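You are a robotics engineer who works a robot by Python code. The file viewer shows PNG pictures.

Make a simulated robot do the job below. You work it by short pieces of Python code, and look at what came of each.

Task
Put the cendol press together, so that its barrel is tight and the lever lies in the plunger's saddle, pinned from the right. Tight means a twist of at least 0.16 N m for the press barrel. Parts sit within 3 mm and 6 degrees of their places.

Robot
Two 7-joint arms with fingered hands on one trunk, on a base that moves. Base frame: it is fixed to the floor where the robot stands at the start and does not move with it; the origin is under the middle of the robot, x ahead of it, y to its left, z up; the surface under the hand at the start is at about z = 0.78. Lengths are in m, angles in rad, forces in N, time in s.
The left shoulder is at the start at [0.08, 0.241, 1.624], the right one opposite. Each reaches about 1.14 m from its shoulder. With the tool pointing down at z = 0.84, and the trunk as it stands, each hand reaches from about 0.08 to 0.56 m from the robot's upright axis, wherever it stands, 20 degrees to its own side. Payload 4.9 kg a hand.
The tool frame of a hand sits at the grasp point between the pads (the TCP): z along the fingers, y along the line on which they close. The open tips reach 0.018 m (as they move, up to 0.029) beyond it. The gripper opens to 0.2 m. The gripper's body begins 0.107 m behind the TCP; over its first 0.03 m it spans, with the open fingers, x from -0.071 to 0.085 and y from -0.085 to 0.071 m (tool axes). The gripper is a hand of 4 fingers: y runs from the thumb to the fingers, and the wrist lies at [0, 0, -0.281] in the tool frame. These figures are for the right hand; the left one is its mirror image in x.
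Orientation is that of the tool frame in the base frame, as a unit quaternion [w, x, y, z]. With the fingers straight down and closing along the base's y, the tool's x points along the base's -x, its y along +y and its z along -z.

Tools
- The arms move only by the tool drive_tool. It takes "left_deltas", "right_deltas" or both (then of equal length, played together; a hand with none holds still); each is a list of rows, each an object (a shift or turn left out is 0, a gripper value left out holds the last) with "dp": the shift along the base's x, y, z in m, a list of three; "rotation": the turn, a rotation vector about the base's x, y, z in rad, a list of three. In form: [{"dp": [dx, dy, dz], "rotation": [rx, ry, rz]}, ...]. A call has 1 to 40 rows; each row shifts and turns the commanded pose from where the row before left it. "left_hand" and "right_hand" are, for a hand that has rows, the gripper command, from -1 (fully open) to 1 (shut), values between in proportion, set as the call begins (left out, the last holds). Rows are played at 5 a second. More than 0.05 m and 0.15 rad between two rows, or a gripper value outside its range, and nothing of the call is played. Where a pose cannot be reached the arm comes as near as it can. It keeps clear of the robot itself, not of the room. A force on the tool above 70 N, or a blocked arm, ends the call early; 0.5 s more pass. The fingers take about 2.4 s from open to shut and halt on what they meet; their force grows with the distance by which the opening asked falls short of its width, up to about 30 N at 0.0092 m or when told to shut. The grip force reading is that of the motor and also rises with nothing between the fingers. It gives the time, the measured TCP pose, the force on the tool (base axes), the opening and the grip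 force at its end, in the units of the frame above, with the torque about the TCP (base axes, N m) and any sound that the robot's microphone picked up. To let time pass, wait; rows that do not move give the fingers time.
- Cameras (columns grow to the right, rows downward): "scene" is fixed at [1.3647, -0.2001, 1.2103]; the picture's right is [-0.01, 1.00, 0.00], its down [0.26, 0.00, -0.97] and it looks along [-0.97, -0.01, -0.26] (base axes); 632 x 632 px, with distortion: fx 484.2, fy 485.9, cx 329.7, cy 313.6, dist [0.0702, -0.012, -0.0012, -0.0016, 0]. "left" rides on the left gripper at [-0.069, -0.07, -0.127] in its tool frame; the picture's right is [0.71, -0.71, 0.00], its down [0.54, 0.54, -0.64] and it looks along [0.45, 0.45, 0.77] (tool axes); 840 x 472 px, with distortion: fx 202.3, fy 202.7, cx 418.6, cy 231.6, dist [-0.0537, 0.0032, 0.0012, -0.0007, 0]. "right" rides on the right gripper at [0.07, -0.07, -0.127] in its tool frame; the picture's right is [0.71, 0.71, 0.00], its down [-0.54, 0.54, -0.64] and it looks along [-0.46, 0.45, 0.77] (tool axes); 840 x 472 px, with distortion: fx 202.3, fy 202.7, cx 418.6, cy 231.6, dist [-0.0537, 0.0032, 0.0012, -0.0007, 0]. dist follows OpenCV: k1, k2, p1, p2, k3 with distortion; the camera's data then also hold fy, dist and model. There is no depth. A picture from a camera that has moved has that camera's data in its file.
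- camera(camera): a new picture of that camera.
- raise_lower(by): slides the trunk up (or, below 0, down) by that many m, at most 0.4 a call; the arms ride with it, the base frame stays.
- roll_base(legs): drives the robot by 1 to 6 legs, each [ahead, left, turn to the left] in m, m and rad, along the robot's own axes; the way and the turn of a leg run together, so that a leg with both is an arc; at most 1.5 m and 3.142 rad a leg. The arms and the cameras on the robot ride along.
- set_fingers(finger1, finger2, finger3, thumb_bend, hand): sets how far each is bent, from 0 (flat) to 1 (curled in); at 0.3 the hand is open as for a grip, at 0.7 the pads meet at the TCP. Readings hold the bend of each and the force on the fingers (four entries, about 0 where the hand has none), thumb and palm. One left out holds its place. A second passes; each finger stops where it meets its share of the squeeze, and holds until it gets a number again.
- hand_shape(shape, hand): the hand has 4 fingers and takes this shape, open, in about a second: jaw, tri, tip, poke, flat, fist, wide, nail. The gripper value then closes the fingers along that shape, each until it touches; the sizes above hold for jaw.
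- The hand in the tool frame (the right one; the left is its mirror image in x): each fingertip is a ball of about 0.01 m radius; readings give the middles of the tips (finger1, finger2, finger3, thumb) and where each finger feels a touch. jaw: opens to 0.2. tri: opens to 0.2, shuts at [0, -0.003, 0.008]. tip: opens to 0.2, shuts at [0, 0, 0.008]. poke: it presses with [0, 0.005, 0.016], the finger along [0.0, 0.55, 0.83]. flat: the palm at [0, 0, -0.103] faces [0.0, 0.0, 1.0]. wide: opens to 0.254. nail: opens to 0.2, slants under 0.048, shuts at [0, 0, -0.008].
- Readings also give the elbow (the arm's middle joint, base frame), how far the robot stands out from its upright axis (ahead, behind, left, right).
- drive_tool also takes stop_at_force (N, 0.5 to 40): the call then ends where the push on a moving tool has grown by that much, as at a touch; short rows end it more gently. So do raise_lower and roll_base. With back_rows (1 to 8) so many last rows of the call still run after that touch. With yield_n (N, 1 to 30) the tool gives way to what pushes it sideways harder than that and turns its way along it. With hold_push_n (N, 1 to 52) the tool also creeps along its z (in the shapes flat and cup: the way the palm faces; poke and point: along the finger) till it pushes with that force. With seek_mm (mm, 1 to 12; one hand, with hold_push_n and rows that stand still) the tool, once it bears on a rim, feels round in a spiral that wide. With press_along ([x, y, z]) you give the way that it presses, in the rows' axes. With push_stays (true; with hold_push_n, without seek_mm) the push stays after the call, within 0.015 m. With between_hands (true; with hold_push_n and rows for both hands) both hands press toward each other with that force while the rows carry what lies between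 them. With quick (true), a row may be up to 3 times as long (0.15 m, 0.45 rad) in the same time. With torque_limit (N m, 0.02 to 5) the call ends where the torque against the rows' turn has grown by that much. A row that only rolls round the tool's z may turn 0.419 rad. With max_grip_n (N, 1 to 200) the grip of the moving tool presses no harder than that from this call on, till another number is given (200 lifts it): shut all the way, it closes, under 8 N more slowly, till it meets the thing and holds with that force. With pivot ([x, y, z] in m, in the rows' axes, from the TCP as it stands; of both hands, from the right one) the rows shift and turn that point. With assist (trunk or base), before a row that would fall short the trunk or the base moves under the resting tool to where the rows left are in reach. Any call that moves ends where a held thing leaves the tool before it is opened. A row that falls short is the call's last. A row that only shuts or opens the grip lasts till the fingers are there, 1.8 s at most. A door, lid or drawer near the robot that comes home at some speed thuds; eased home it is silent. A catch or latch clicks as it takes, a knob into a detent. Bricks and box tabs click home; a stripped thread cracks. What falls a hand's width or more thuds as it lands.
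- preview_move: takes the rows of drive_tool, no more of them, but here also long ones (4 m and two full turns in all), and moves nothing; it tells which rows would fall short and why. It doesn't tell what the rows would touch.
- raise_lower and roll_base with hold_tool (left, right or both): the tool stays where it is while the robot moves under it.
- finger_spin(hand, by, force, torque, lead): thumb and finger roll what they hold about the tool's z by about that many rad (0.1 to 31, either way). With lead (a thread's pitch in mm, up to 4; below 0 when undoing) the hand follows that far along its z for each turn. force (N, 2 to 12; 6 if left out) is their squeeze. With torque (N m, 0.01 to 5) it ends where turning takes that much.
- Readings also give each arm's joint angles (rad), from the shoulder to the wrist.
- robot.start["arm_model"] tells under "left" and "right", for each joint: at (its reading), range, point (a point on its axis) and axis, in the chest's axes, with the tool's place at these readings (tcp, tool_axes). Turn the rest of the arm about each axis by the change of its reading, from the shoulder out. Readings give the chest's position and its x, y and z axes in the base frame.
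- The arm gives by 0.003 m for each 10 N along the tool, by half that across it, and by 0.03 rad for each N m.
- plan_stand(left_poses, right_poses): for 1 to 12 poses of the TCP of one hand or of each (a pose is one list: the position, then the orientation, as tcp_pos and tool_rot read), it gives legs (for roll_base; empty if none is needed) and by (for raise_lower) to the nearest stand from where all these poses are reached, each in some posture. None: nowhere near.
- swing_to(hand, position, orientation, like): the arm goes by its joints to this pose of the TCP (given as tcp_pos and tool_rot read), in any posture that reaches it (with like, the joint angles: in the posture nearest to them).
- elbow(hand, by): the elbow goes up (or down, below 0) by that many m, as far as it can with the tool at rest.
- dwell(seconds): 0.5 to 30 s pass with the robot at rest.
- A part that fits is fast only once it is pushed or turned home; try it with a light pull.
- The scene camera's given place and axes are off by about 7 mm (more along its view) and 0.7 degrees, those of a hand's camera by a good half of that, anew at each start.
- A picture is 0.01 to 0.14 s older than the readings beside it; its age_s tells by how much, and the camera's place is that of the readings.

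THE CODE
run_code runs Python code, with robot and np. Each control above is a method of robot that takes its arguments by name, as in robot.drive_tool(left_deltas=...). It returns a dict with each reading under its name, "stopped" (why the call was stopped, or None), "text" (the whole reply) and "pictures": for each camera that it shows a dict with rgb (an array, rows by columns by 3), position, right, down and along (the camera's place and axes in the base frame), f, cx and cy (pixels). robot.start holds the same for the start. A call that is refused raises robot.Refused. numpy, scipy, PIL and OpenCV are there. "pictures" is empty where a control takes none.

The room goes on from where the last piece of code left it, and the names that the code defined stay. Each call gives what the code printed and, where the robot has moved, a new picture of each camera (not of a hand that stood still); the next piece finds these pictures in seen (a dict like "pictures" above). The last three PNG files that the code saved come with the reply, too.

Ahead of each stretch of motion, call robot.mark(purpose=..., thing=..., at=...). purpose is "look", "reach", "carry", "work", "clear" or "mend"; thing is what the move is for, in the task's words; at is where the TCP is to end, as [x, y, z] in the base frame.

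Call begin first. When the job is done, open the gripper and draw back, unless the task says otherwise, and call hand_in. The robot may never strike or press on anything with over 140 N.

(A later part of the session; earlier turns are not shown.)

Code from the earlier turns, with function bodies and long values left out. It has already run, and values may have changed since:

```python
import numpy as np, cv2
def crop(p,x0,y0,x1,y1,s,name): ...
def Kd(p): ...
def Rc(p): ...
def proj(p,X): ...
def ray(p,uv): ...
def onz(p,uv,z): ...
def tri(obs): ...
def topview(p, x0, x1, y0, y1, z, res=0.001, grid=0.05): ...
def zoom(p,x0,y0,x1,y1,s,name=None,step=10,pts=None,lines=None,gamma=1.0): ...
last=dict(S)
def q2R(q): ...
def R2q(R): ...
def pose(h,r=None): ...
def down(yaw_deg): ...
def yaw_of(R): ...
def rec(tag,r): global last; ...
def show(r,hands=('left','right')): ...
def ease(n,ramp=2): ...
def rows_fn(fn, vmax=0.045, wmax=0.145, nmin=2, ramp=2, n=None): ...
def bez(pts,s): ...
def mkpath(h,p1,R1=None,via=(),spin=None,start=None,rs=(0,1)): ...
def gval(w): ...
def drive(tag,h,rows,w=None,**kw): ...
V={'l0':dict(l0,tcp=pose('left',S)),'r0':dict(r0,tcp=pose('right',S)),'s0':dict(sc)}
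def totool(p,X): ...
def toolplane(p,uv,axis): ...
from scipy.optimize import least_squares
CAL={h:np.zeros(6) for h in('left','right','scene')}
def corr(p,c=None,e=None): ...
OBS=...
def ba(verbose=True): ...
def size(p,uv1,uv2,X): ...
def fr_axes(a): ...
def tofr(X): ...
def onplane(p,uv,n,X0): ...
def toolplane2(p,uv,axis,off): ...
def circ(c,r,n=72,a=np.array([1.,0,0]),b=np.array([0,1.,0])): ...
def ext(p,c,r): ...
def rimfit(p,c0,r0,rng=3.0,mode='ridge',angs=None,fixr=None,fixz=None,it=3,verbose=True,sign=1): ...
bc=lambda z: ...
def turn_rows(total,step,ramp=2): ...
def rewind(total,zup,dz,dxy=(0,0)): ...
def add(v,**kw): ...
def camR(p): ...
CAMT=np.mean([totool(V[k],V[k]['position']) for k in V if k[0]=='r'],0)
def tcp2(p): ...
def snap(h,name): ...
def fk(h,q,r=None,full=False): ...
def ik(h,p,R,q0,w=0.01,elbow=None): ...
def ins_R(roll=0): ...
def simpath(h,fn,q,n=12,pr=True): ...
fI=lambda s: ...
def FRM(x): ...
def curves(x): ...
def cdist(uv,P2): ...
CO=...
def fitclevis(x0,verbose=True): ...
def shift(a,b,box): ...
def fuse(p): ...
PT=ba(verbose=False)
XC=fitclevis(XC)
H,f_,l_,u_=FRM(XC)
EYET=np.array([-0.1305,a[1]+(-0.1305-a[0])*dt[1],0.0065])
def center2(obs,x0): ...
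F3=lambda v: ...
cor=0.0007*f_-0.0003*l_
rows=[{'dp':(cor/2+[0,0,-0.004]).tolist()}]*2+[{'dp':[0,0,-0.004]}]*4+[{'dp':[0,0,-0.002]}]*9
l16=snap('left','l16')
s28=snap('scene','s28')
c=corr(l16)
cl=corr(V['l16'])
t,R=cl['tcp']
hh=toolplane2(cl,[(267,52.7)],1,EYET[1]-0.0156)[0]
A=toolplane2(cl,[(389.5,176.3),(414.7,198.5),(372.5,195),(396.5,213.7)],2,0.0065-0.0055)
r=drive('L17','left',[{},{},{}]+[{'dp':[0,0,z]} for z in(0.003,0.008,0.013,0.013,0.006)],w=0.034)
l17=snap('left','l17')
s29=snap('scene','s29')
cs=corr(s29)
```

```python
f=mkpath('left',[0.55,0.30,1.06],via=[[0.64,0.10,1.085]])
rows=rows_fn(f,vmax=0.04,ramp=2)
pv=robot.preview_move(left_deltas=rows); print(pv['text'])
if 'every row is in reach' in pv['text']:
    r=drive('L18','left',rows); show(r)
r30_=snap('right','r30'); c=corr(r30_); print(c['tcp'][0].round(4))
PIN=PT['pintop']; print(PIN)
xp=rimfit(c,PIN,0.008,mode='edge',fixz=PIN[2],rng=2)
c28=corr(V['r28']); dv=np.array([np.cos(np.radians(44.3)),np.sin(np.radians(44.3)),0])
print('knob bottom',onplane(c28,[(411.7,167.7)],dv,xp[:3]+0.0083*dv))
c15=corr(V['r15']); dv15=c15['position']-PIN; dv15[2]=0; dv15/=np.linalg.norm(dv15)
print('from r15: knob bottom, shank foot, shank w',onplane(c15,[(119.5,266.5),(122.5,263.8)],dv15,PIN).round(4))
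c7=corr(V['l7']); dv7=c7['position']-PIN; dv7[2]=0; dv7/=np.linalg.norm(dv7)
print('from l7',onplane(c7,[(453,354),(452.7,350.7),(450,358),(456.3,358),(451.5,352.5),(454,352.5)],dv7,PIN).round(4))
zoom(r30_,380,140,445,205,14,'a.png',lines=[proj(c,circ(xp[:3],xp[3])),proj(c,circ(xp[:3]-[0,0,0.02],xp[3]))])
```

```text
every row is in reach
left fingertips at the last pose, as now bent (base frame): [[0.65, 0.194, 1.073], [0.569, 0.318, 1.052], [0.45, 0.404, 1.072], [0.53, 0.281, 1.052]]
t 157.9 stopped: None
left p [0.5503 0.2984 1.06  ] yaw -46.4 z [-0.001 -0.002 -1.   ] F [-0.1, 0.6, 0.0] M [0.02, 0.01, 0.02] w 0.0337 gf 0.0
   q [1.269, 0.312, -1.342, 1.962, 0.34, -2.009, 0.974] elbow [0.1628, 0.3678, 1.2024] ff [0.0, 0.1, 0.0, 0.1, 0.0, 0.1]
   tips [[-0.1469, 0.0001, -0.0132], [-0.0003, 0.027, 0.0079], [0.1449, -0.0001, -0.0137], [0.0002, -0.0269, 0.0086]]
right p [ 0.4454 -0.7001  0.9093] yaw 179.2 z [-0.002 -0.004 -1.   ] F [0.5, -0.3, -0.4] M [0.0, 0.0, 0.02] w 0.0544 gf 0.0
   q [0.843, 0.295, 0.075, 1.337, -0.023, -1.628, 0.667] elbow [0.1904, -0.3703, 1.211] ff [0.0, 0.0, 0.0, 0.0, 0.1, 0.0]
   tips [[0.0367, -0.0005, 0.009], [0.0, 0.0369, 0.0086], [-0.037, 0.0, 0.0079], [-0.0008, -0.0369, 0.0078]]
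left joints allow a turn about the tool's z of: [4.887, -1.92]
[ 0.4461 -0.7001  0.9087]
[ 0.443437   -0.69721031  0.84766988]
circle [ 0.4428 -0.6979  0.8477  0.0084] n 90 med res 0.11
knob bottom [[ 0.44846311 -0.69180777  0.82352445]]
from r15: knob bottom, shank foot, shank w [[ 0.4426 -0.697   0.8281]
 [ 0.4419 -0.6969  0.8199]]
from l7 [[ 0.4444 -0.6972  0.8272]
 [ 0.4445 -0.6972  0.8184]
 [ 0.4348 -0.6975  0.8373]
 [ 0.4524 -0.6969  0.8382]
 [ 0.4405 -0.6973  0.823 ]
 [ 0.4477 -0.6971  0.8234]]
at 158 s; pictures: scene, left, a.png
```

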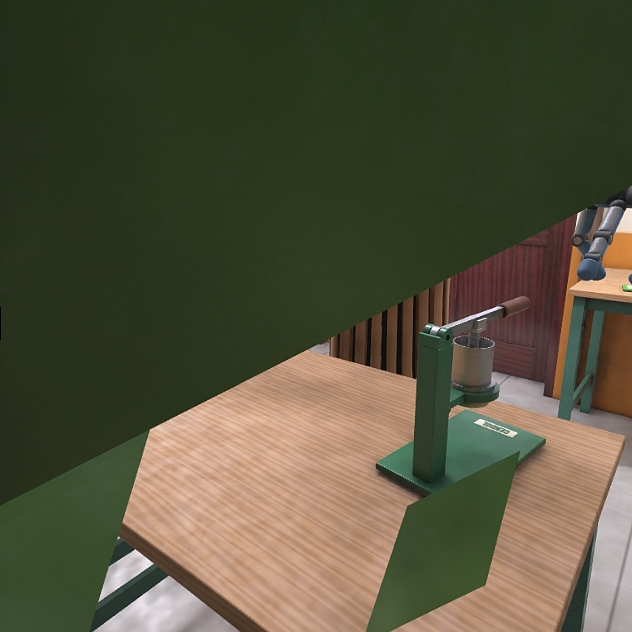

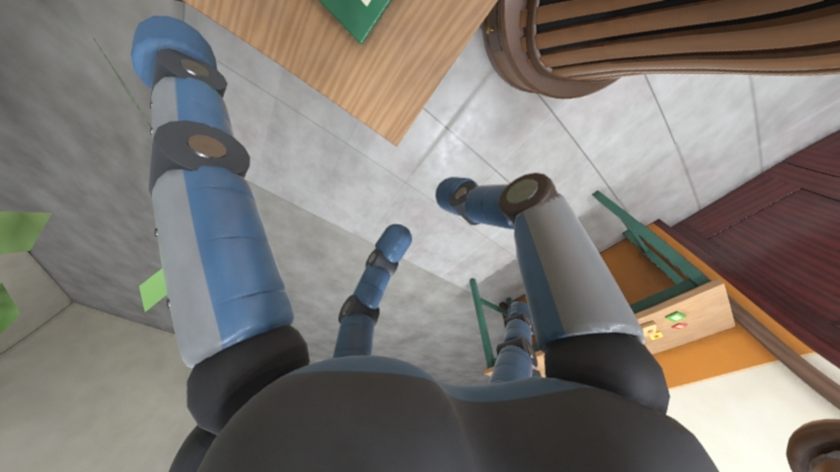

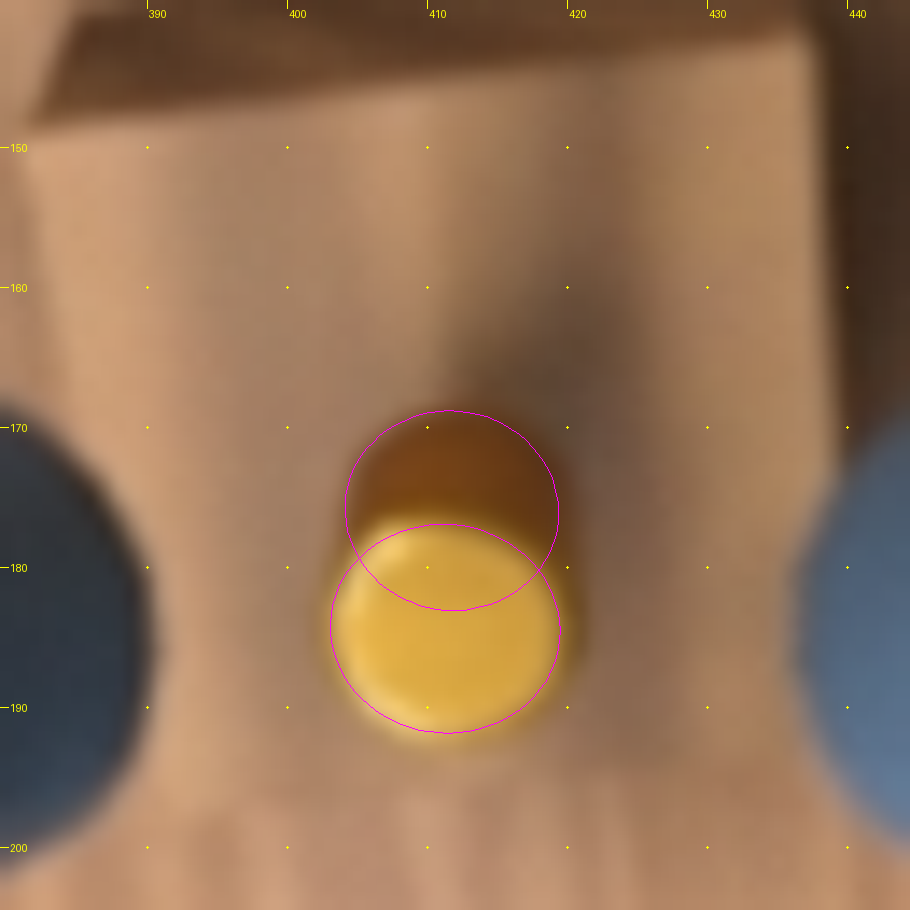

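```python
robot.mark(purpose='reach',thing='pin',at=[0.4431,-0.6976,0.8465])
f=mkpath('right',[0.4431,-0.6976,0.8465],down(178.8),via=[[0.4431,-0.6976,0.88]],start=r30_['tcp'])
r=drive('R31','right',rows_fn(f,vmax=0.016),w=0.036); show(r,('right',))
r31_=snap('right','r31'); c=corr(r31_); print(c['tcp'][0].round(4))
xp=rimfit(c,[0.4431,-0.6976,0.8477],0.0084,mode='edge',fixz=0.8477,rng=3); print('knob top in tool',totool(c,xp[:3]).round(4))
zoom(r31_,375,175,455,250,12,'a.png',lines=[proj(c,circ(xp[:3],xp[3]))])
```

```text
t 160.1 stopped: None
right p [ 0.4442 -0.6948  0.8482] yaw 178.9 z [ 0.004 -0.    -1.   ] F [0.0, -0.1, 0.2] M [-0.02, 0.01, -0.04] w 0.0363 gf 0.1
   q [0.838, 0.297, 0.087, 1.187, -0.021, -1.478, 0.672] elbow [0.1919, -0.3721, 1.2122] ff [0.0, 0.0, 0.1, 0.0, 0.1, 0.0]
   tips [[0.0269, -0.0005, 0.0078], [-0.0002, 0.0282, 0.0079], [-0.0281, -0.0005, 0.0076], [0.0006, -0.0278, 0.0078]]
right joints allow a turn about the tool's z of: [2.443, -3.84]
[ 0.4439 -0.6943  0.8477]
circle [ 0.4429 -0.6982  0.8477  0.0083] n 90 med res 0.2
knob top in tool [-0.001   0.0039  0.    ]
at 160 s; pictures: scene, right, a.png
```

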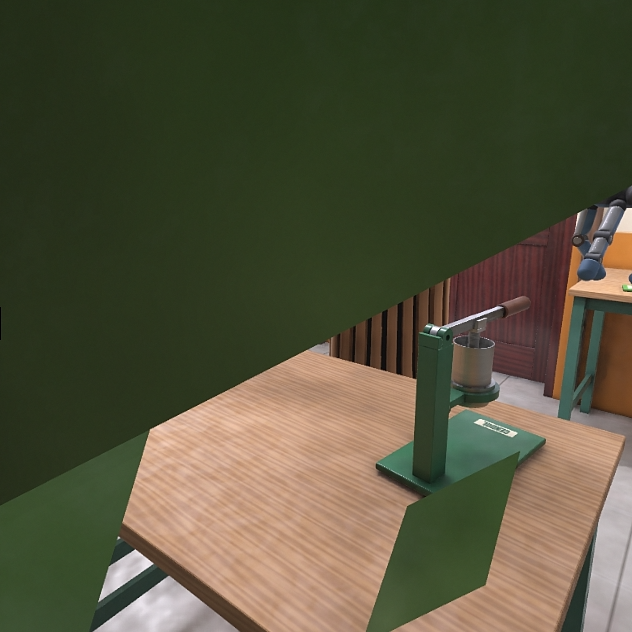

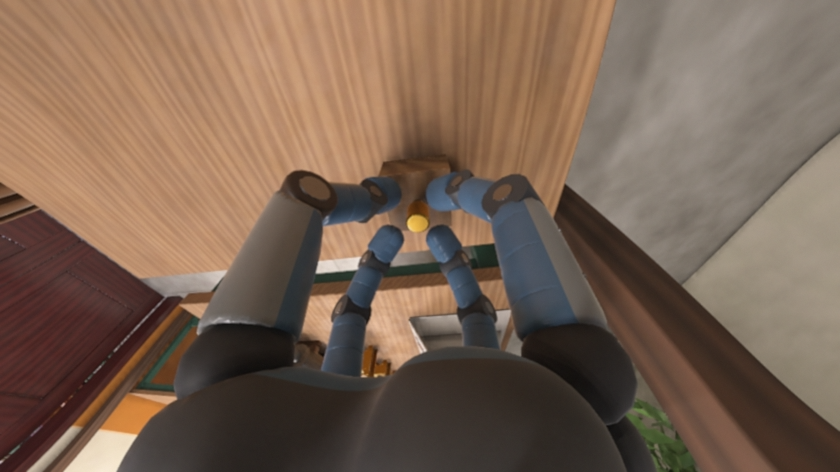

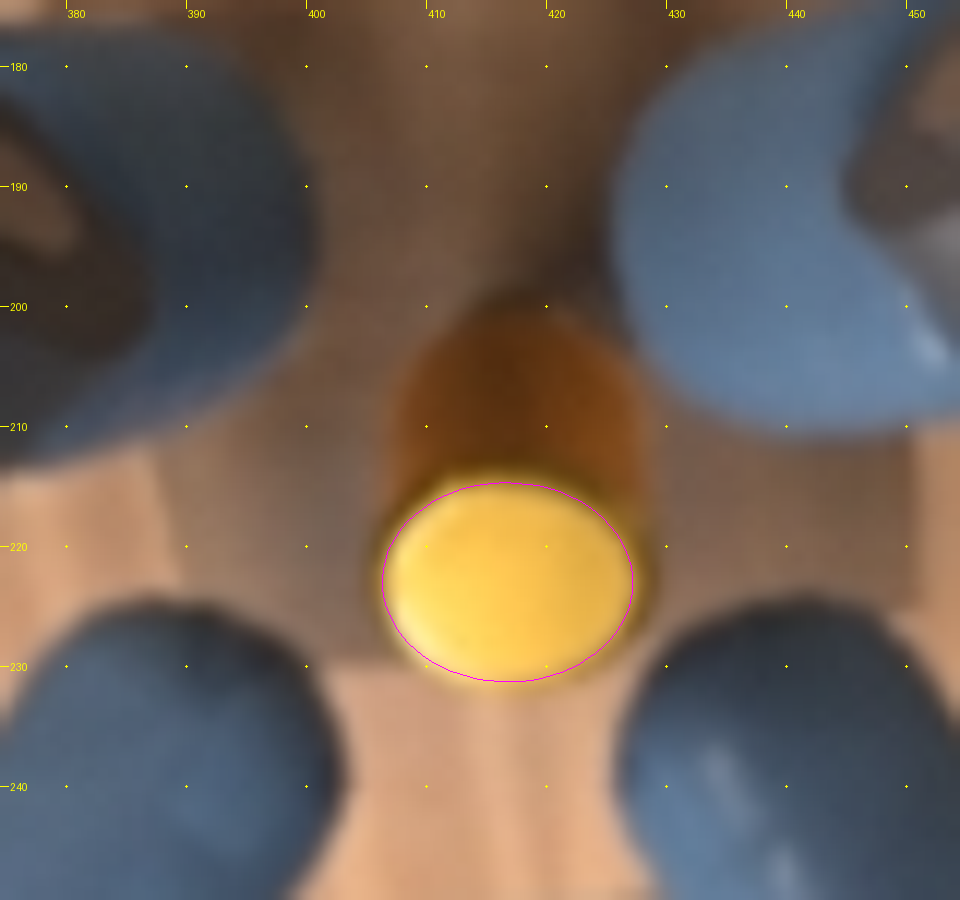

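```python
r=drive('R32','right',[{'dp':[-0.0004,-0.0017,-0.0006],'rotation':[0,0.001,0]}]*2); show(r,('right',))
r32_=snap('right','r32'); c=corr(r32_)
xp=rimfit(c,[0.4431,-0.6978,0.8477],0.0084,mode='edge',fixz=0.8477,rng=3); off=xp[:3]-c['tcp'][0]; print('knob top - tcp',off.round(4))
if np.linalg.norm(off[:2])<0.002:
    r=drive('R33','right',[{},{},{},{},{},{}],w=0.0,max_grip_n=14); show(r,('right',)); print(r.get('right_touch'),r.get('right_mean force'))
    r33_=snap('right','r33')
    zoom(r33_,375,175,455,250,12,'a.png')
```

```text
t 160.8 stopped: None
right p [ 0.4436 -0.6969  0.8474] yaw 178.9 z [ 0.004 -0.    -1.   ] F [-0.2, -0.1, 0.5] M [-0.01, -0.03, -0.03] w 0.0363 gf 0.0
   q [0.843, 0.307, 0.089, 1.169, -0.021, -1.471, 0.667] elbow [0.192, -0.3731, 1.2111] ff [0.1, 0.0, 0.0, 0.1, 0.0, 0.0]
   tips [[0.0269, -0.0005, 0.0078], [-0.0002, 0.0282, 0.0079], [-0.0281, -0.0005, 0.0076], [0.0006, -0.0278, 0.0078]]
right joints allow a turn about the tool's z of: [2.443, -3.84]
circle [ 0.442  -0.6974  0.8477  0.0084] n 90 med res 0.2
knob top - tcp [-0.0013  0.0001  0.0007]
t 163.1 stopped: None
right p [ 0.4435 -0.6968  0.847 ] yaw 178.9 z [ 0.004 -0.    -1.   ] F [-0.6, 0.3, 0.1] M [0.01, 0.0, -0.02] w 0.015 gf 11.6
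   q [0.843, 0.307, 0.089, 1.168, -0.021, -1.471, 0.667] elbow [0.192, -0.3731, 1.2111] ff [9.2, 10.2, 8.0, 0.1, 9.8, 0.0]
   tips [[0.0163, 0.0005, 0.008], [0.0, 0.0161, 0.0078], [-0.0168, 0.0009, 0.0085], [-0.0004, -0.0159, 0.0073]]
right joints allow a turn about the tool's z of: [2.443, -3.84]
[[0.0088, -0.0009, 0.0082], [-0.0012, 0.0089, 0.008], [-0.0095, -0.0001, 0.0076], [-0.0003, -0.0089, 0.008]] [0.04, -0.06, 0.14]
at 163 s; pictures: scene, right, a.png
```

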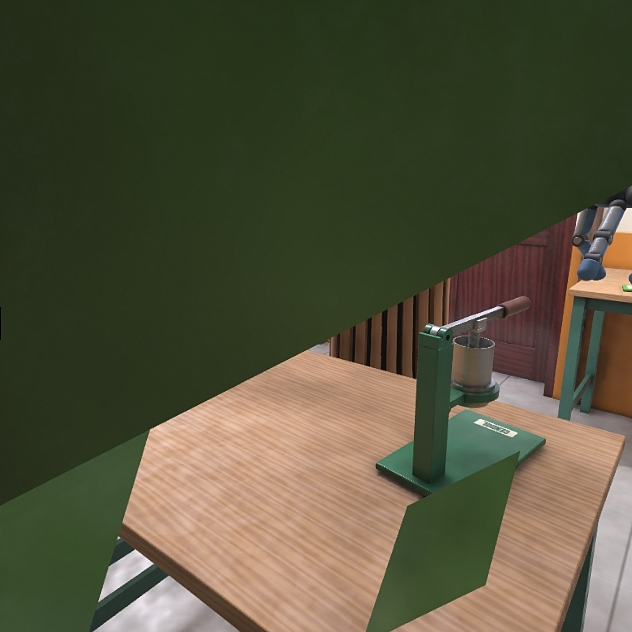

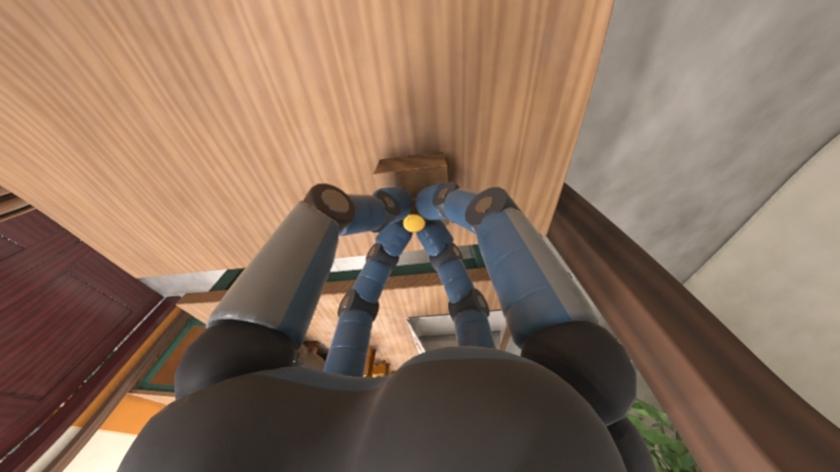

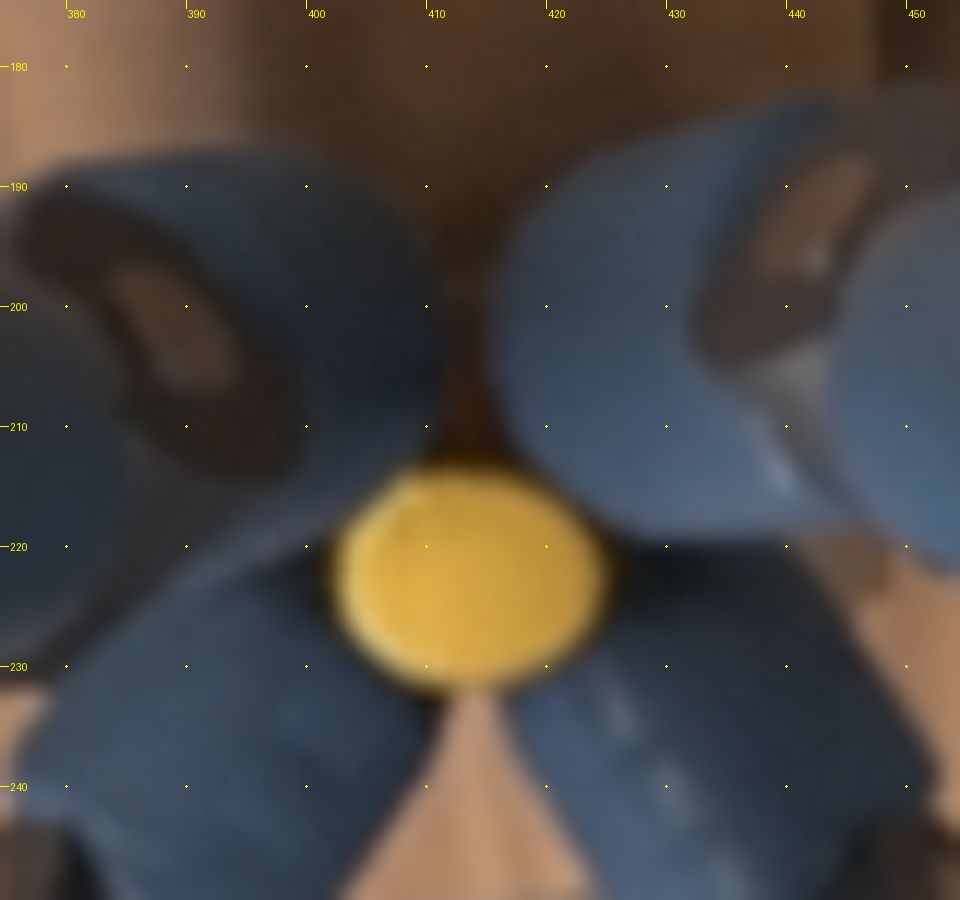

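```python
robot.mark(purpose='carry',thing='pin',at=(H-0.09*l_).round(4).tolist())
r=drive('R34','right',[{'dp':[0,0,z]} for z in(0.002,0.004,0.006,0.008,0.009,0.009,0.009,0.006,0.003)]+[{}]); show(r,('right',)); print(r.get('right_touch'),r.get('right_mean force'))
r34_=snap('right','r34')
zoom(r34_,375,135,455,245,9,'a.png',gamma=0.8)
```

```text
t 165.4 stopped: None
right p [ 0.4418 -0.6985  0.9019] yaw 178.9 z [-0.004  0.004 -1.   ] F [-0.4, 0.2, -1.6] M [-0.01, -0.03, 0.04] w 0.0145 gf 14.2
   q [0.833, 0.29, 0.093, 1.33, -0.028, -1.621, 0.668] elbow [0.191, -0.3673, 1.2042] ff [11.9, 13.6, 10.8, 0.0, 13.5, 0.1]
   tips [[0.0163, 0.0005, 0.008], [0.0, 0.0161, 0.0078], [-0.0156, 0.0001, 0.008], [0.0002, -0.0155, 0.0075]]
right joints allow a turn about the tool's z of: [2.443, -3.84]
[[0.0088, -0.0002, 0.0085], [0.0, 0.0085, 0.0079], [-0.0089, -0.0004, 0.0088], [-0.0005, -0.0092, 0.0087]] None
at 165 s; pictures: scene, right, a.png
```

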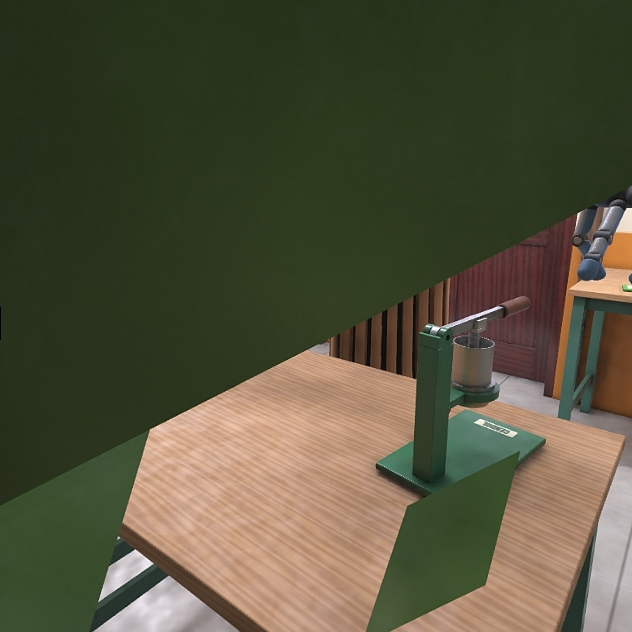

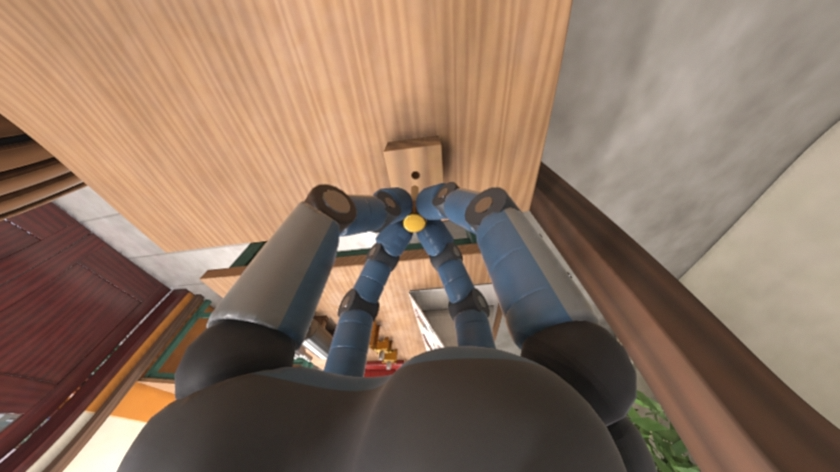

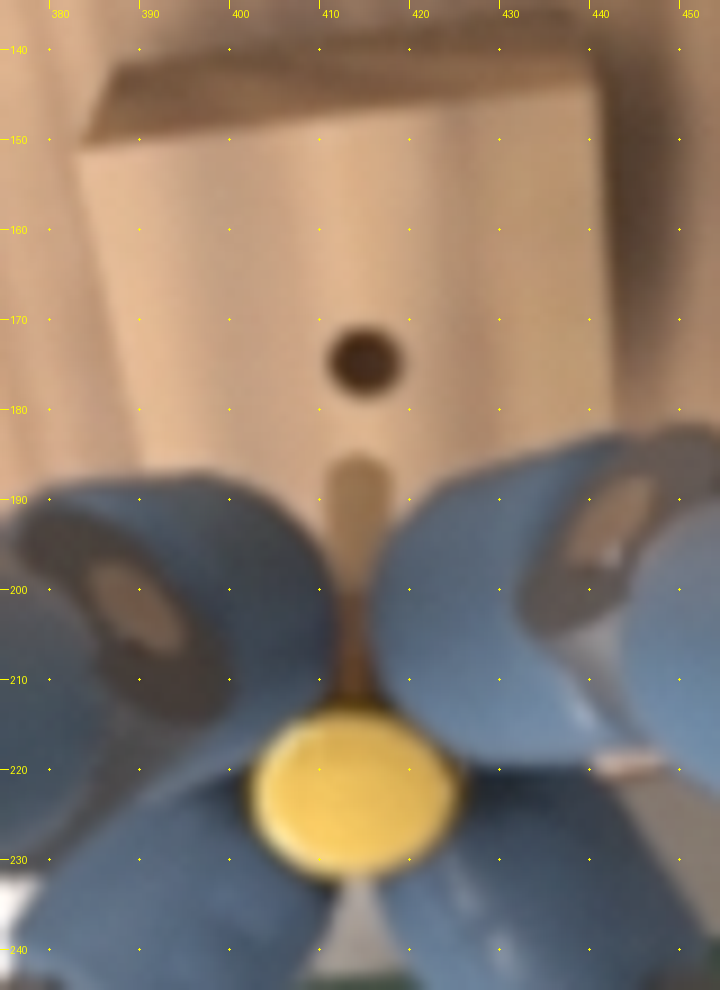

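```python
c=corr(r34_); t,R=c['tcp']
dc=np.array([CAMT[0],CAMT[1],0]); dc/=np.linalg.norm(dc); lat=np.cross([0,0,1.],dc)
def tpx(c,X): t,R=c['tcp']; return proj(c,t+R.apply(np.atleast_2d(X)))
for L in (0.05,0.054,0.058,0.062): print(L,tpx(c,[dc*0.004+[0,0,L],dc*0.003+[0,0,L],[0,0,L]]).round(1).tolist())
print('shoulder',[(z,tpx(c,dc*0.009+[0,0,z])[0].round(1).tolist()) for z in(0.018,0.02,0.022)],'knob top',tpx(c,[0,0,0]).round(1))
RI=ins_R(); print(RI.as_matrix()[:,2],l_)
pb=H-l_*(0.0156+0.056+0.022)
f=mkpath('right',pb,RI,via=[t+[0.02,0.04,0.11],pb-0.17*l_+[0,0,0.01]],start=c['tcp'],rs=(0.03,0.9))
rows=rows_fn(f,vmax=0.042,ramp=4); print(len(rows))
qI=simpath('right',f,np.array(last['right_joint angles']),8)
pv=robot.preview_move(right_deltas=rows+[{'dp':(l_*0.03).tolist()}]*2); print(pv['text'])
```

```text
0.05 [[414.9, 185.6], [414.9, 186.5], [415.0, 189.3]]
0.054 [[415.0, 183.7], [415.0, 184.6], [415.0, 187.3]]
0.058 [[415.0, 181.8], [415.0, 182.7], [415.1, 185.5]]
0.062 [[415.1, 180.0], [415.1, 181.0], [415.1, 183.7]]
shoulder [(0.018, [414.4, 198.1]), (0.02, [414.4, 196.8]), (0.022, [414.4, 195.6])] knob top [[414.1 219.8]]
[ 7.21640371e-01  6.92268138e-01 -1.38777878e-16] [0.72164037 0.69226814 0.        ]
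24
0.12 [ 0.453 -0.667  0.939] [ 0.83  0.27  0.13  1.43  0.13 -1.73  0.65] 0.0 elbow [ 0.18 -0.36  1.2 ]
0.25 [ 0.469 -0.606  0.968] [ 0.81  0.2   0.17  1.55  0.37 -1.81  0.69] 0.0 elbow [ 0.16 -0.34  1.19]
0.38 [ 0.492 -0.526  0.988] [ 0.78  0.1   0.17  1.66  0.62 -1.8   0.78] 0.0 elbow [ 0.13 -0.3   1.18]
0.5 [ 0.52  -0.433  1.003] [ 0.74 -0.02  0.12  1.72  0.86 -1.7   0.85] 0.0 elbow [ 0.1  -0.26  1.18]
0.62 [ 0.553 -0.337  1.012] [ 0.7  -0.12  0.03  1.72  1.08 -1.52  0.85] 0.0 elbow [ 0.07 -0.23  1.17]
0.75 [ 0.59  -0.246  1.016] [ 0.67 -0.17 -0.1   1.64  1.3  -1.32  0.74] 0.0 elbow [ 0.05 -0.21  1.18]
0.88 [ 0.631 -0.167  1.016] [ 0.63 -0.14 -0.24  1.44  1.61 -1.15  0.52] 0.0 elbow [ 0.07 -0.22  1.18]
1.0 [ 0.676 -0.11   1.013] [ 0.55 -0.06 -0.36  1.33  1.76 -0.98  0.42] 0.0 elbow [ 0.1  -0.23  1.17]
every row is in reach
right fingertips at the last pose, as now bent (base frame): [[0.733, -0.071, 1.025], [0.734, -0.071, 1.002], [0.718, -0.054, 1.002], [0.718, -0.054, 1.025]]
at 165 s; pictures: scene
```

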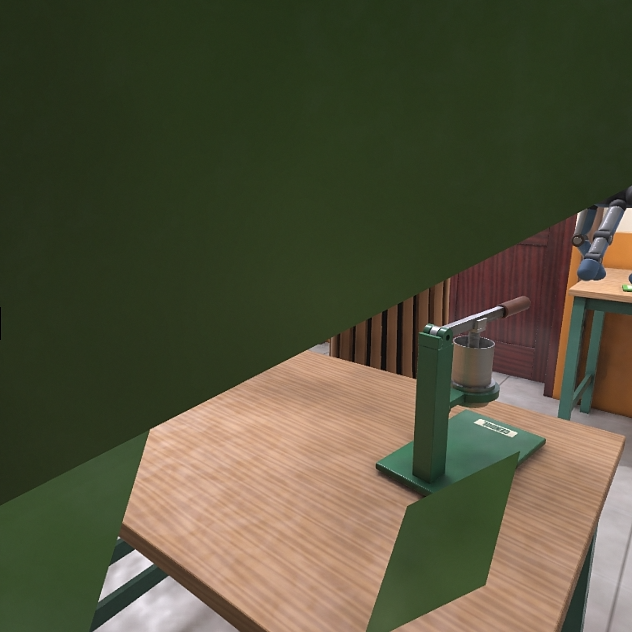

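```python
robot.mark(purpose='carry',thing='pin',at=pb.round(4).tolist())
r=drive('R35','right',rows); show(r,('right',)); print(r.get('right_touch'))
r35_=snap('right','r35'); s30=snap('scene','s30'); c=corr(r35_); cs=corr(s30); t,R=c['tcp']; C=curves(XC)
print('tcp-H',F3(t-H),'axis',F3(R.apply([0,0,1.])))
zoom(r35_,375,135,455,245,9,'a.png',gamma=0.7,lines=[proj(c,C[k]) for k in('holeR','earR')])
zoom(s30,360,295,490,370,10,'b.png',gamma=0.8,lines=[proj(cs,[t+R.apply([0,0,z]) for z in(0,0.055)])])
c5=corr(V['r5']); t5,R5=c5['tcp']; xb=rimfit(c5,t5+R5.apply([0,0,-0.009]),0.0293,mode='ridge',fixr=0.0293); print('barrel rim in tool, new cal',totool(c5,xb[:3]).round(4))
```

```text
t 171.4 stopped: None
right p [ 0.6774 -0.1107  1.0125] yaw 133.3 z [0.728 0.685 0.   ] F [0.2, -0.5, -0.7] M [-0.04, 0.0, -0.01] w 0.0149 gf 14.1
   q [0.511, -0.072, -0.321, 1.342, 1.759, -0.972, 0.419] elbow [0.0939, -0.234, 1.1749] ff [13.0, 13.3, 11.4, 0.0, 13.6, 0.0]
   tips [[0.0162, -0.0004, 0.0075], [0.0, 0.0161, 0.0078], [-0.0156, -0.0009, 0.0073], [0.0002, -0.0157, 0.0061]]
right joints allow a turn about the tool's z of: [2.443, -3.316]
[[0.0085, 0.0, 0.0075], [0.0002, 0.0085, 0.0082], [-0.0089, -0.0001, 0.0078], [0.0008, -0.0092, 0.0069]]
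tcp-H [-0.001  -0.0925 -0.0006] axis [-8.5e-03  1.0e+00  5.0e-04]
circle [0.6115 0.0053 1.0408 0.0293] n 90 med res 0.1
barrel rim in tool, new cal [-0.0006  0.0002 -0.01  ]
at 171 s; pictures: scene, right, a.png, b.png
```

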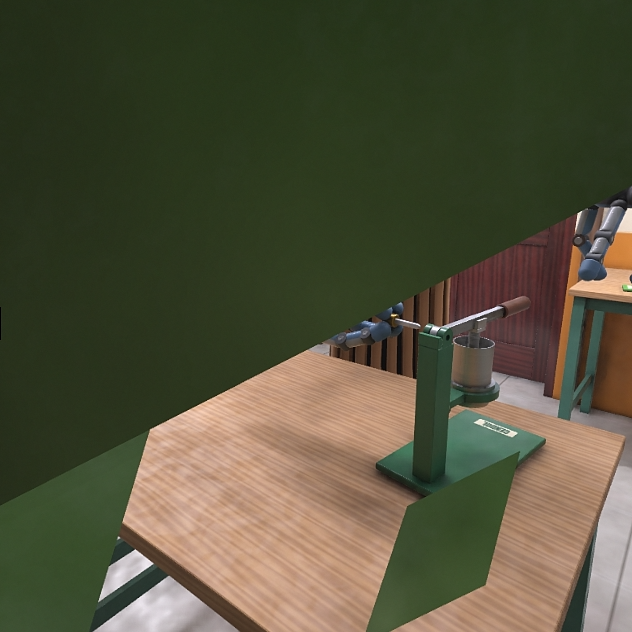

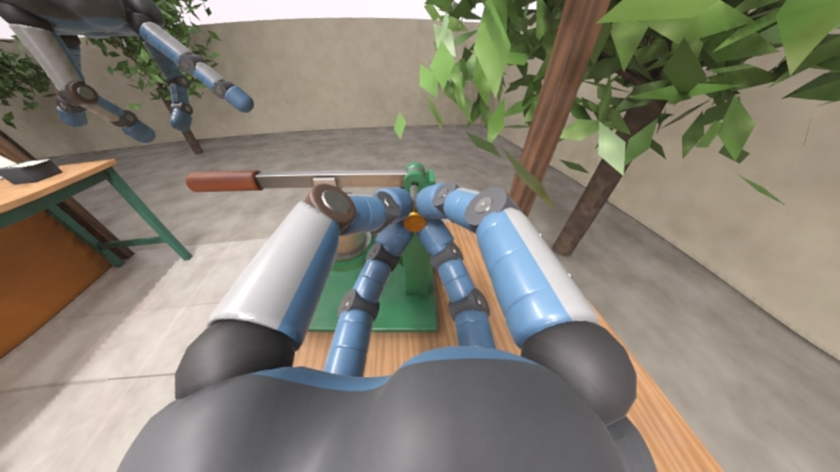

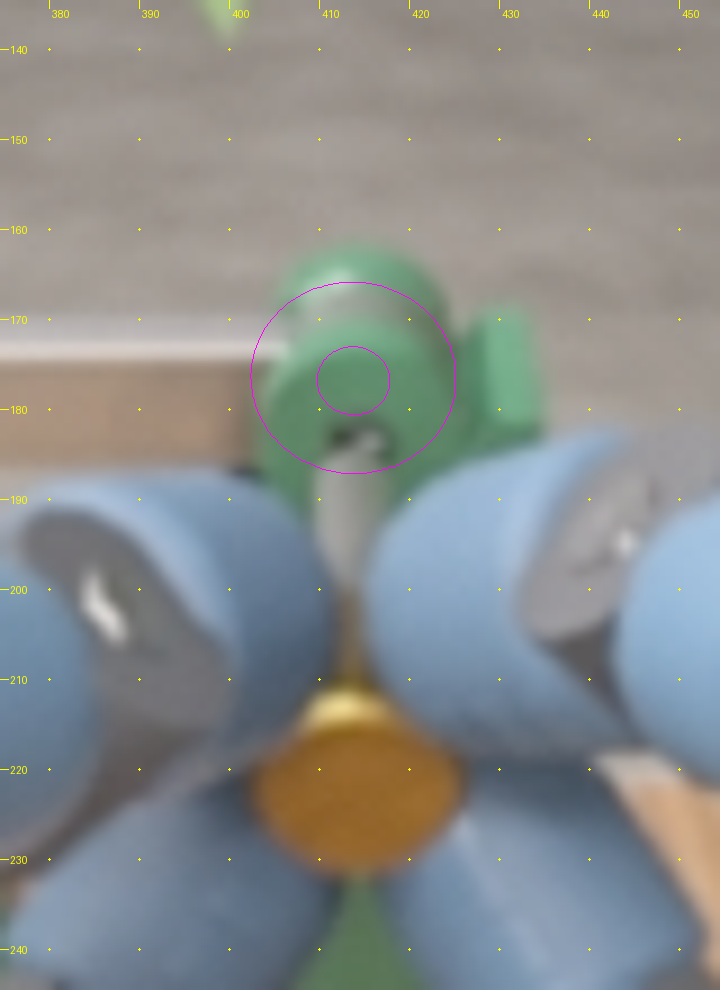

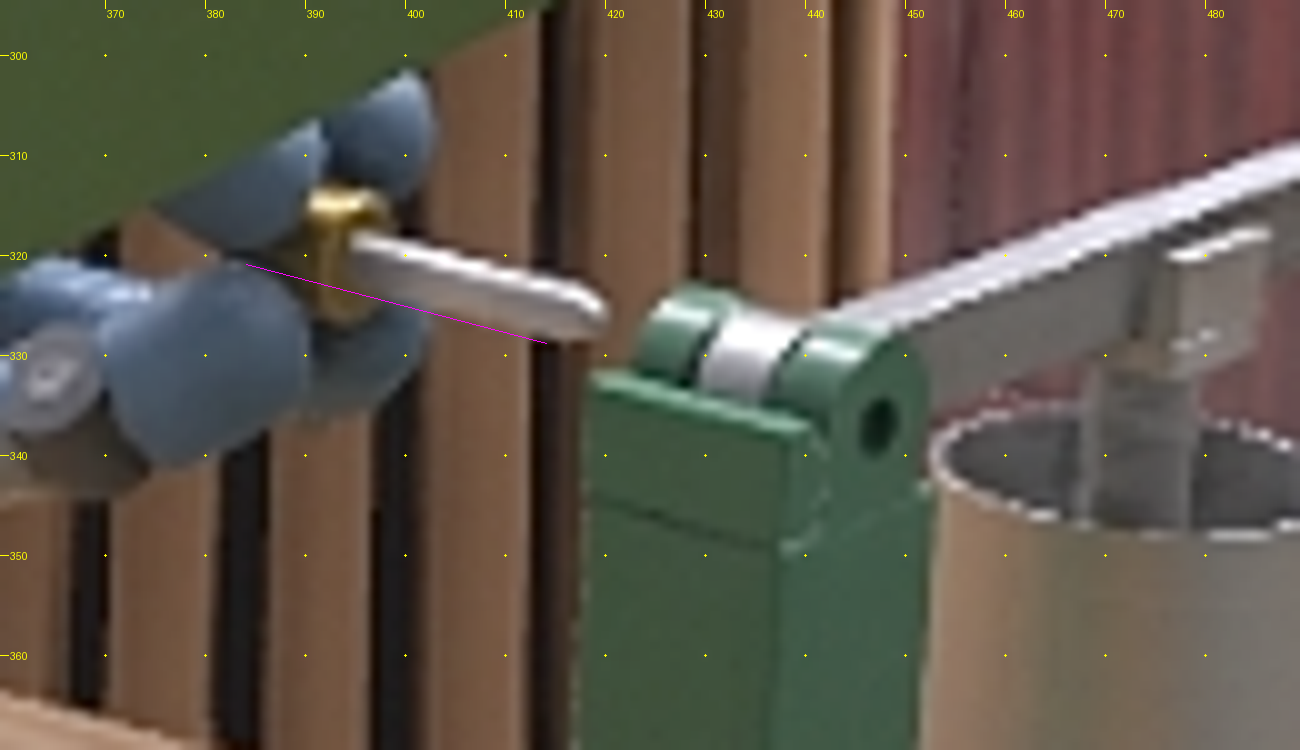

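```python
zoom(r35_,395,155,440,205,20,'a.png',gamma=0.8,step=5)
zoom(r35_,300,255,450,345,8,'b.png',gamma=0.8)
zoom(s30,385,305,455,345,18,'c.png',gamma=0.8,step=5)
```

```text
at 171 s; pictures: a.png, b.png, c.png
```

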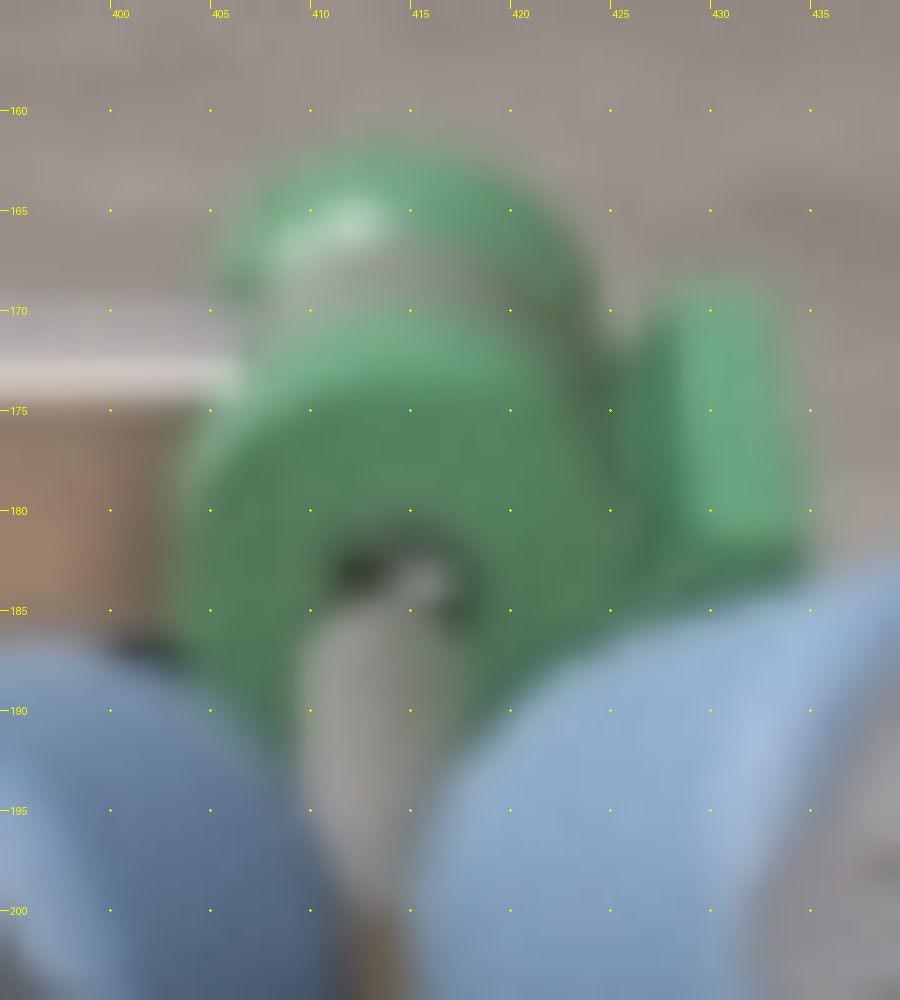

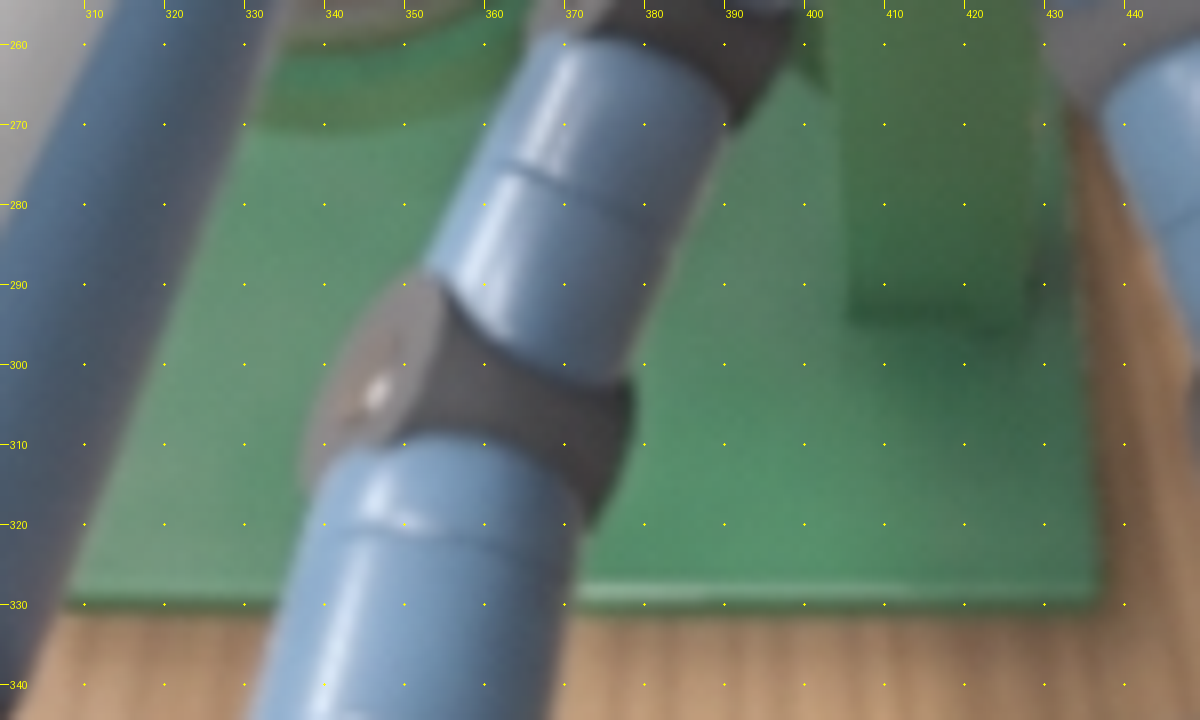

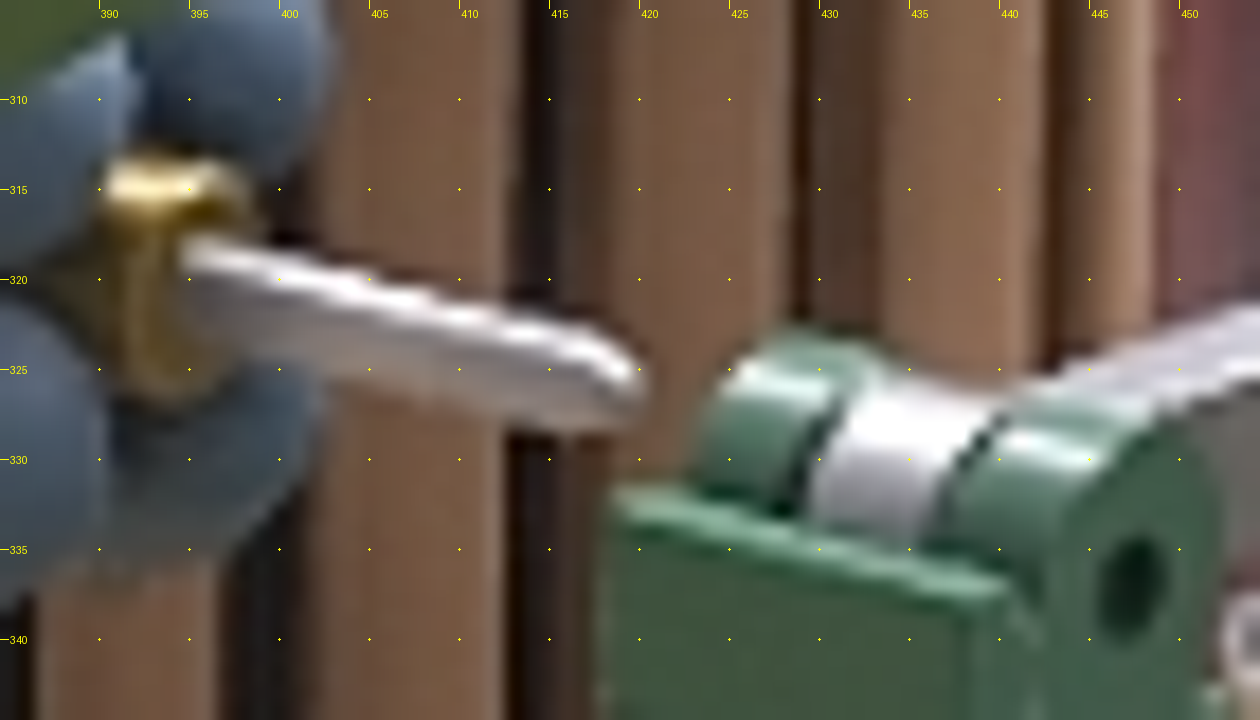

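```python
add('r35',plateBR=(437.3,328.3),backtopR=(435,181.8),backtopL=(433,168.5))
OBS['holeR']={'r35':(414.6,184.7),'l1':(400.4,310),'l15':(301.5,54.4),'l16':(267,52.7),'l17':(305.6,54.1)}
OBS['holeL']={'r8':(575.6,148.3),'s0':(447.3,336.9)}
add('l17',backtopR=(272.8,25.5),backtopL=(253.8,69.7),lFR=(466.5,151),lBR=(459,142.3),lBL=(431,168),lFL=(438.5,176))
OBS['knobtop_r34']={}; del OBS['knobtop_r34']
PT=ba(verbose=False); print({h:((CAL[h][:3]*1000).round(1),np.degrees(CAL[h][3:]).round(2)) for h in CAL}); print({k:PT[k].round(4) for k in('tableFL','holeR','holeL','pintop')})
CO['r35']={'hcR':[(414.6,184.7)],'btR':[(435,181.8)],'btL':[(433,168.5)],'earR':[(414,173.8),(403.2,184)],'earL':[(414,161.6),(420,164)]}
CO['l15']={'hcR':[(301.5,54.4)]}; CO['l16']={'hcR':[(267,52.7)]}; CO['l17']={'hcR':[(305.6,54.1)],'btR':[(272.8,25.5)],'btL':[(253.8,69.7)]}
XC=fitclevis(XC); H,f_,l_,u_=FRM(XC)
c=corr(r35_); cs=corr(s30); t,R=c['tcp']
print('tcp-H',F3(t-H))
print('scene axis pred',proj(cs,[t+R.apply([0,0,z]) for z in(0.02,0.04,0.06)]).round(1).tolist(),'seen shoulder (395.3,320.2), tip (420,326)')
print('right axis pred',tpx(c,[[0,0,0],[0,0,0.002],[0,0,0.06]]).round(1).tolist(),'holeR pred',proj(c,H-0.0156*l_).round(1),'holeL scene pred',proj(cs,H+0.0156*l_).round(1))
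def pinfit(c,cs,rtip,stip,ssh,rknob,L=0.041):
    def res(x):
        tip=x[:3]; d=l_+x[3]*f_+x[4]*u_; d=d/np.linalg.norm(d)
        return np.r_[proj(cs,tip)[0]-stip,proj(cs,tip-x[5]*d)[0]-ssh,proj(c,tip-0.004*d)[0,0]-rtip,proj(c,tip-(x[5]+0.02)*d)[0]-rknob]
    s=least_squares(res,np.r_[H-0.035*l_,0,0,L],x_scale=[.001,.001,.001,.02,.02,.001]); return s.x,s.fun.round(1)
x,e=pinfit(c,cs,413.8,(420,326),(395.3,320.2),(414.3,222.5)); print('tip-H',F3(x[:3]-H),'tilt f,z deg',np.degrees(x[3:5]).round(1),'shank',x[5].round(4),e,'tip in tool',totool(c,x[:3]).round(4))
```

```text
{'left': (array([-1.2, -0.8,  7.2]), array([-0.15, -0.38, -0.48])), 'right': (array([ 3. , -0.3,  5.2]), array([ 0.03,  0.22, -0.18])), 'scene': (array([ 3. ,  5. , -5.2]), array([-0.32,  0.88, -0.1 ]))}
{'tableFL': array([0.602 , 0.3232, 0.7799]), 'holeR': array([ 0.7315, -0.056 ,  1.0074]), 'holeL': array([ 0.7541, -0.034 ,  1.0079]), 'pintop': array([ 0.4434, -0.6972,  0.8425])}
H [ 0.7431 -0.045   1.0078] yaw 133.77 {'W': np.float64(0.0157), 'Re': np.float64(0.0124), 'Rh': np.float64(0.0044), 'Fb': np.float64(0.0216), 'Zb': np.float64(0.0042), 'Ff': np.float64(0.0176), 'Zp': np.float64(0.0125), 'Fb2': np.float64(0.0159)}
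('r8', 'pfL') [ 0.2 -0.7]
('r8', 'earR') [-0.1  0.1  0.7  0.6 -0.5]
('s0', 'pfL') [ 0.9 -0.2]
('l1', 'btR') [-0.2  0.8]
('r6', 'bfL') [ 0.8 -0. ]
('r6', 'pfL') [-0.1  1.1]
('r6', 'pfR') [ 1.1 -0.3]
('r5', 'pfR') [1.  0.6]
('r15', 'pfL') [ 0.8 -0.1]
('r27', 'pfR') [-0.7 -0. ]
('r35', 'btR') [-0.2 -0.9]
('r35', 'earL') [-0.7  0.2]
{'r8': [0.2, -0.2, 0.1], 's0': [0.1, 0.1, -0.1], 'l1': [-0.1, 0.2, -0.1], 'r6': [0.3, -0.5, -0.1], 'r5': [0.3, 0.2, 0.1], 'r15': [0.1, -0.3, -0.0], 'l0': [-0.1, -0.2, -0.2], 'r27': [-0.4, -0.2, 0.1], 'r35': [-0.5, -0.5, -0.0], 'l15': [-0.1, -0.0, -0.1], 'l16': [-0.4, 0.3, 0.0], 'l17': [-1.1, 0.3, -0.1]}
tcp-H [-0.0008 -0.0923  0.005 ]
scene axis pred [[394.8, 320.4], [405.8, 323.2], [417.3, 326.2]] seen shoulder (395.3,320.2), tip (420,326)
right axis pred [[414.2, 223.8], [414.3, 222.2], [415.2, 187.0]] holeR pred [[414.  183.9]] holeL scene pred [[447.3 337.1]]
tip-H [ 0.0001 -0.0288  0.0057] tilt f,z deg [0.9 0.1] shank 0.0427 [-0.   0.   0.1 -0.1  0.   0.   0.1] tip in tool [-0.0005 -0.0015  0.0635]
at 171 s; pictures: none, as the robot has not moved
```

```python
robot.mark(purpose='carry',thing='pin',at=(H-0.037*l_).round(4).tolist())
d=0.007*l_+np.array([0,0,-0.0057])-0.0002*f_
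r=drive('R36','right',[{'dp':(d*k).tolist()} for k in(0.3,0.4,0.3)]); show(r,('right',))
r36_=snap('right','r36'); s31=snap('scene','s31'); c=corr(r36_); cs=corr(s31); t,R=c['tcp']
print('tcp-H',F3(t-H),'tip by model',F3(t+R.apply([-0.0005,-0.0015,0.0635])-H))
zoom(r36_,395,155,440,205,20,'a.png',gamma=0.8,step=5,pts=tpx(c,[[-0.0005,-0.0015,0.0635]]))
zoom(s31,385,305,455,345,18,'c.png',gamma=0.8,step=5,lines=[proj(cs,[H+s*l_+[0,0,dz] for s in(-0.07,0.0156)]) for dz in(0.004,-0.004)])
```

```text
t 172.5 stopped: None
right p [ 0.6818 -0.1057  1.0073] yaw 133.3 z [0.728 0.685 0.   ] F [0.6, -0.9, -0.9] M [0.03, 0.02, -0.01] w 0.0147 gf 14.3
   q [0.503, -0.054, -0.333, 1.311, 1.784, -0.958, 0.396] elbow [0.0977, -0.2356, 1.1739] ff [12.9, 13.1, 11.0, 0.1, 13.2, 0.0]
   tips [[0.0162, -0.0004, 0.0075], [0.0, 0.0161, 0.0078], [-0.0156, -0.0009, 0.0073], [0.0002, -0.0157, 0.0061]]
right joints allow a turn about the tool's z of: [2.618, -3.316]
tcp-H [-0.001  -0.0856 -0.0001] tip by model [-0.0002 -0.022   0.0007]
at 173 s; pictures: scene, right, a.png, c.png
```

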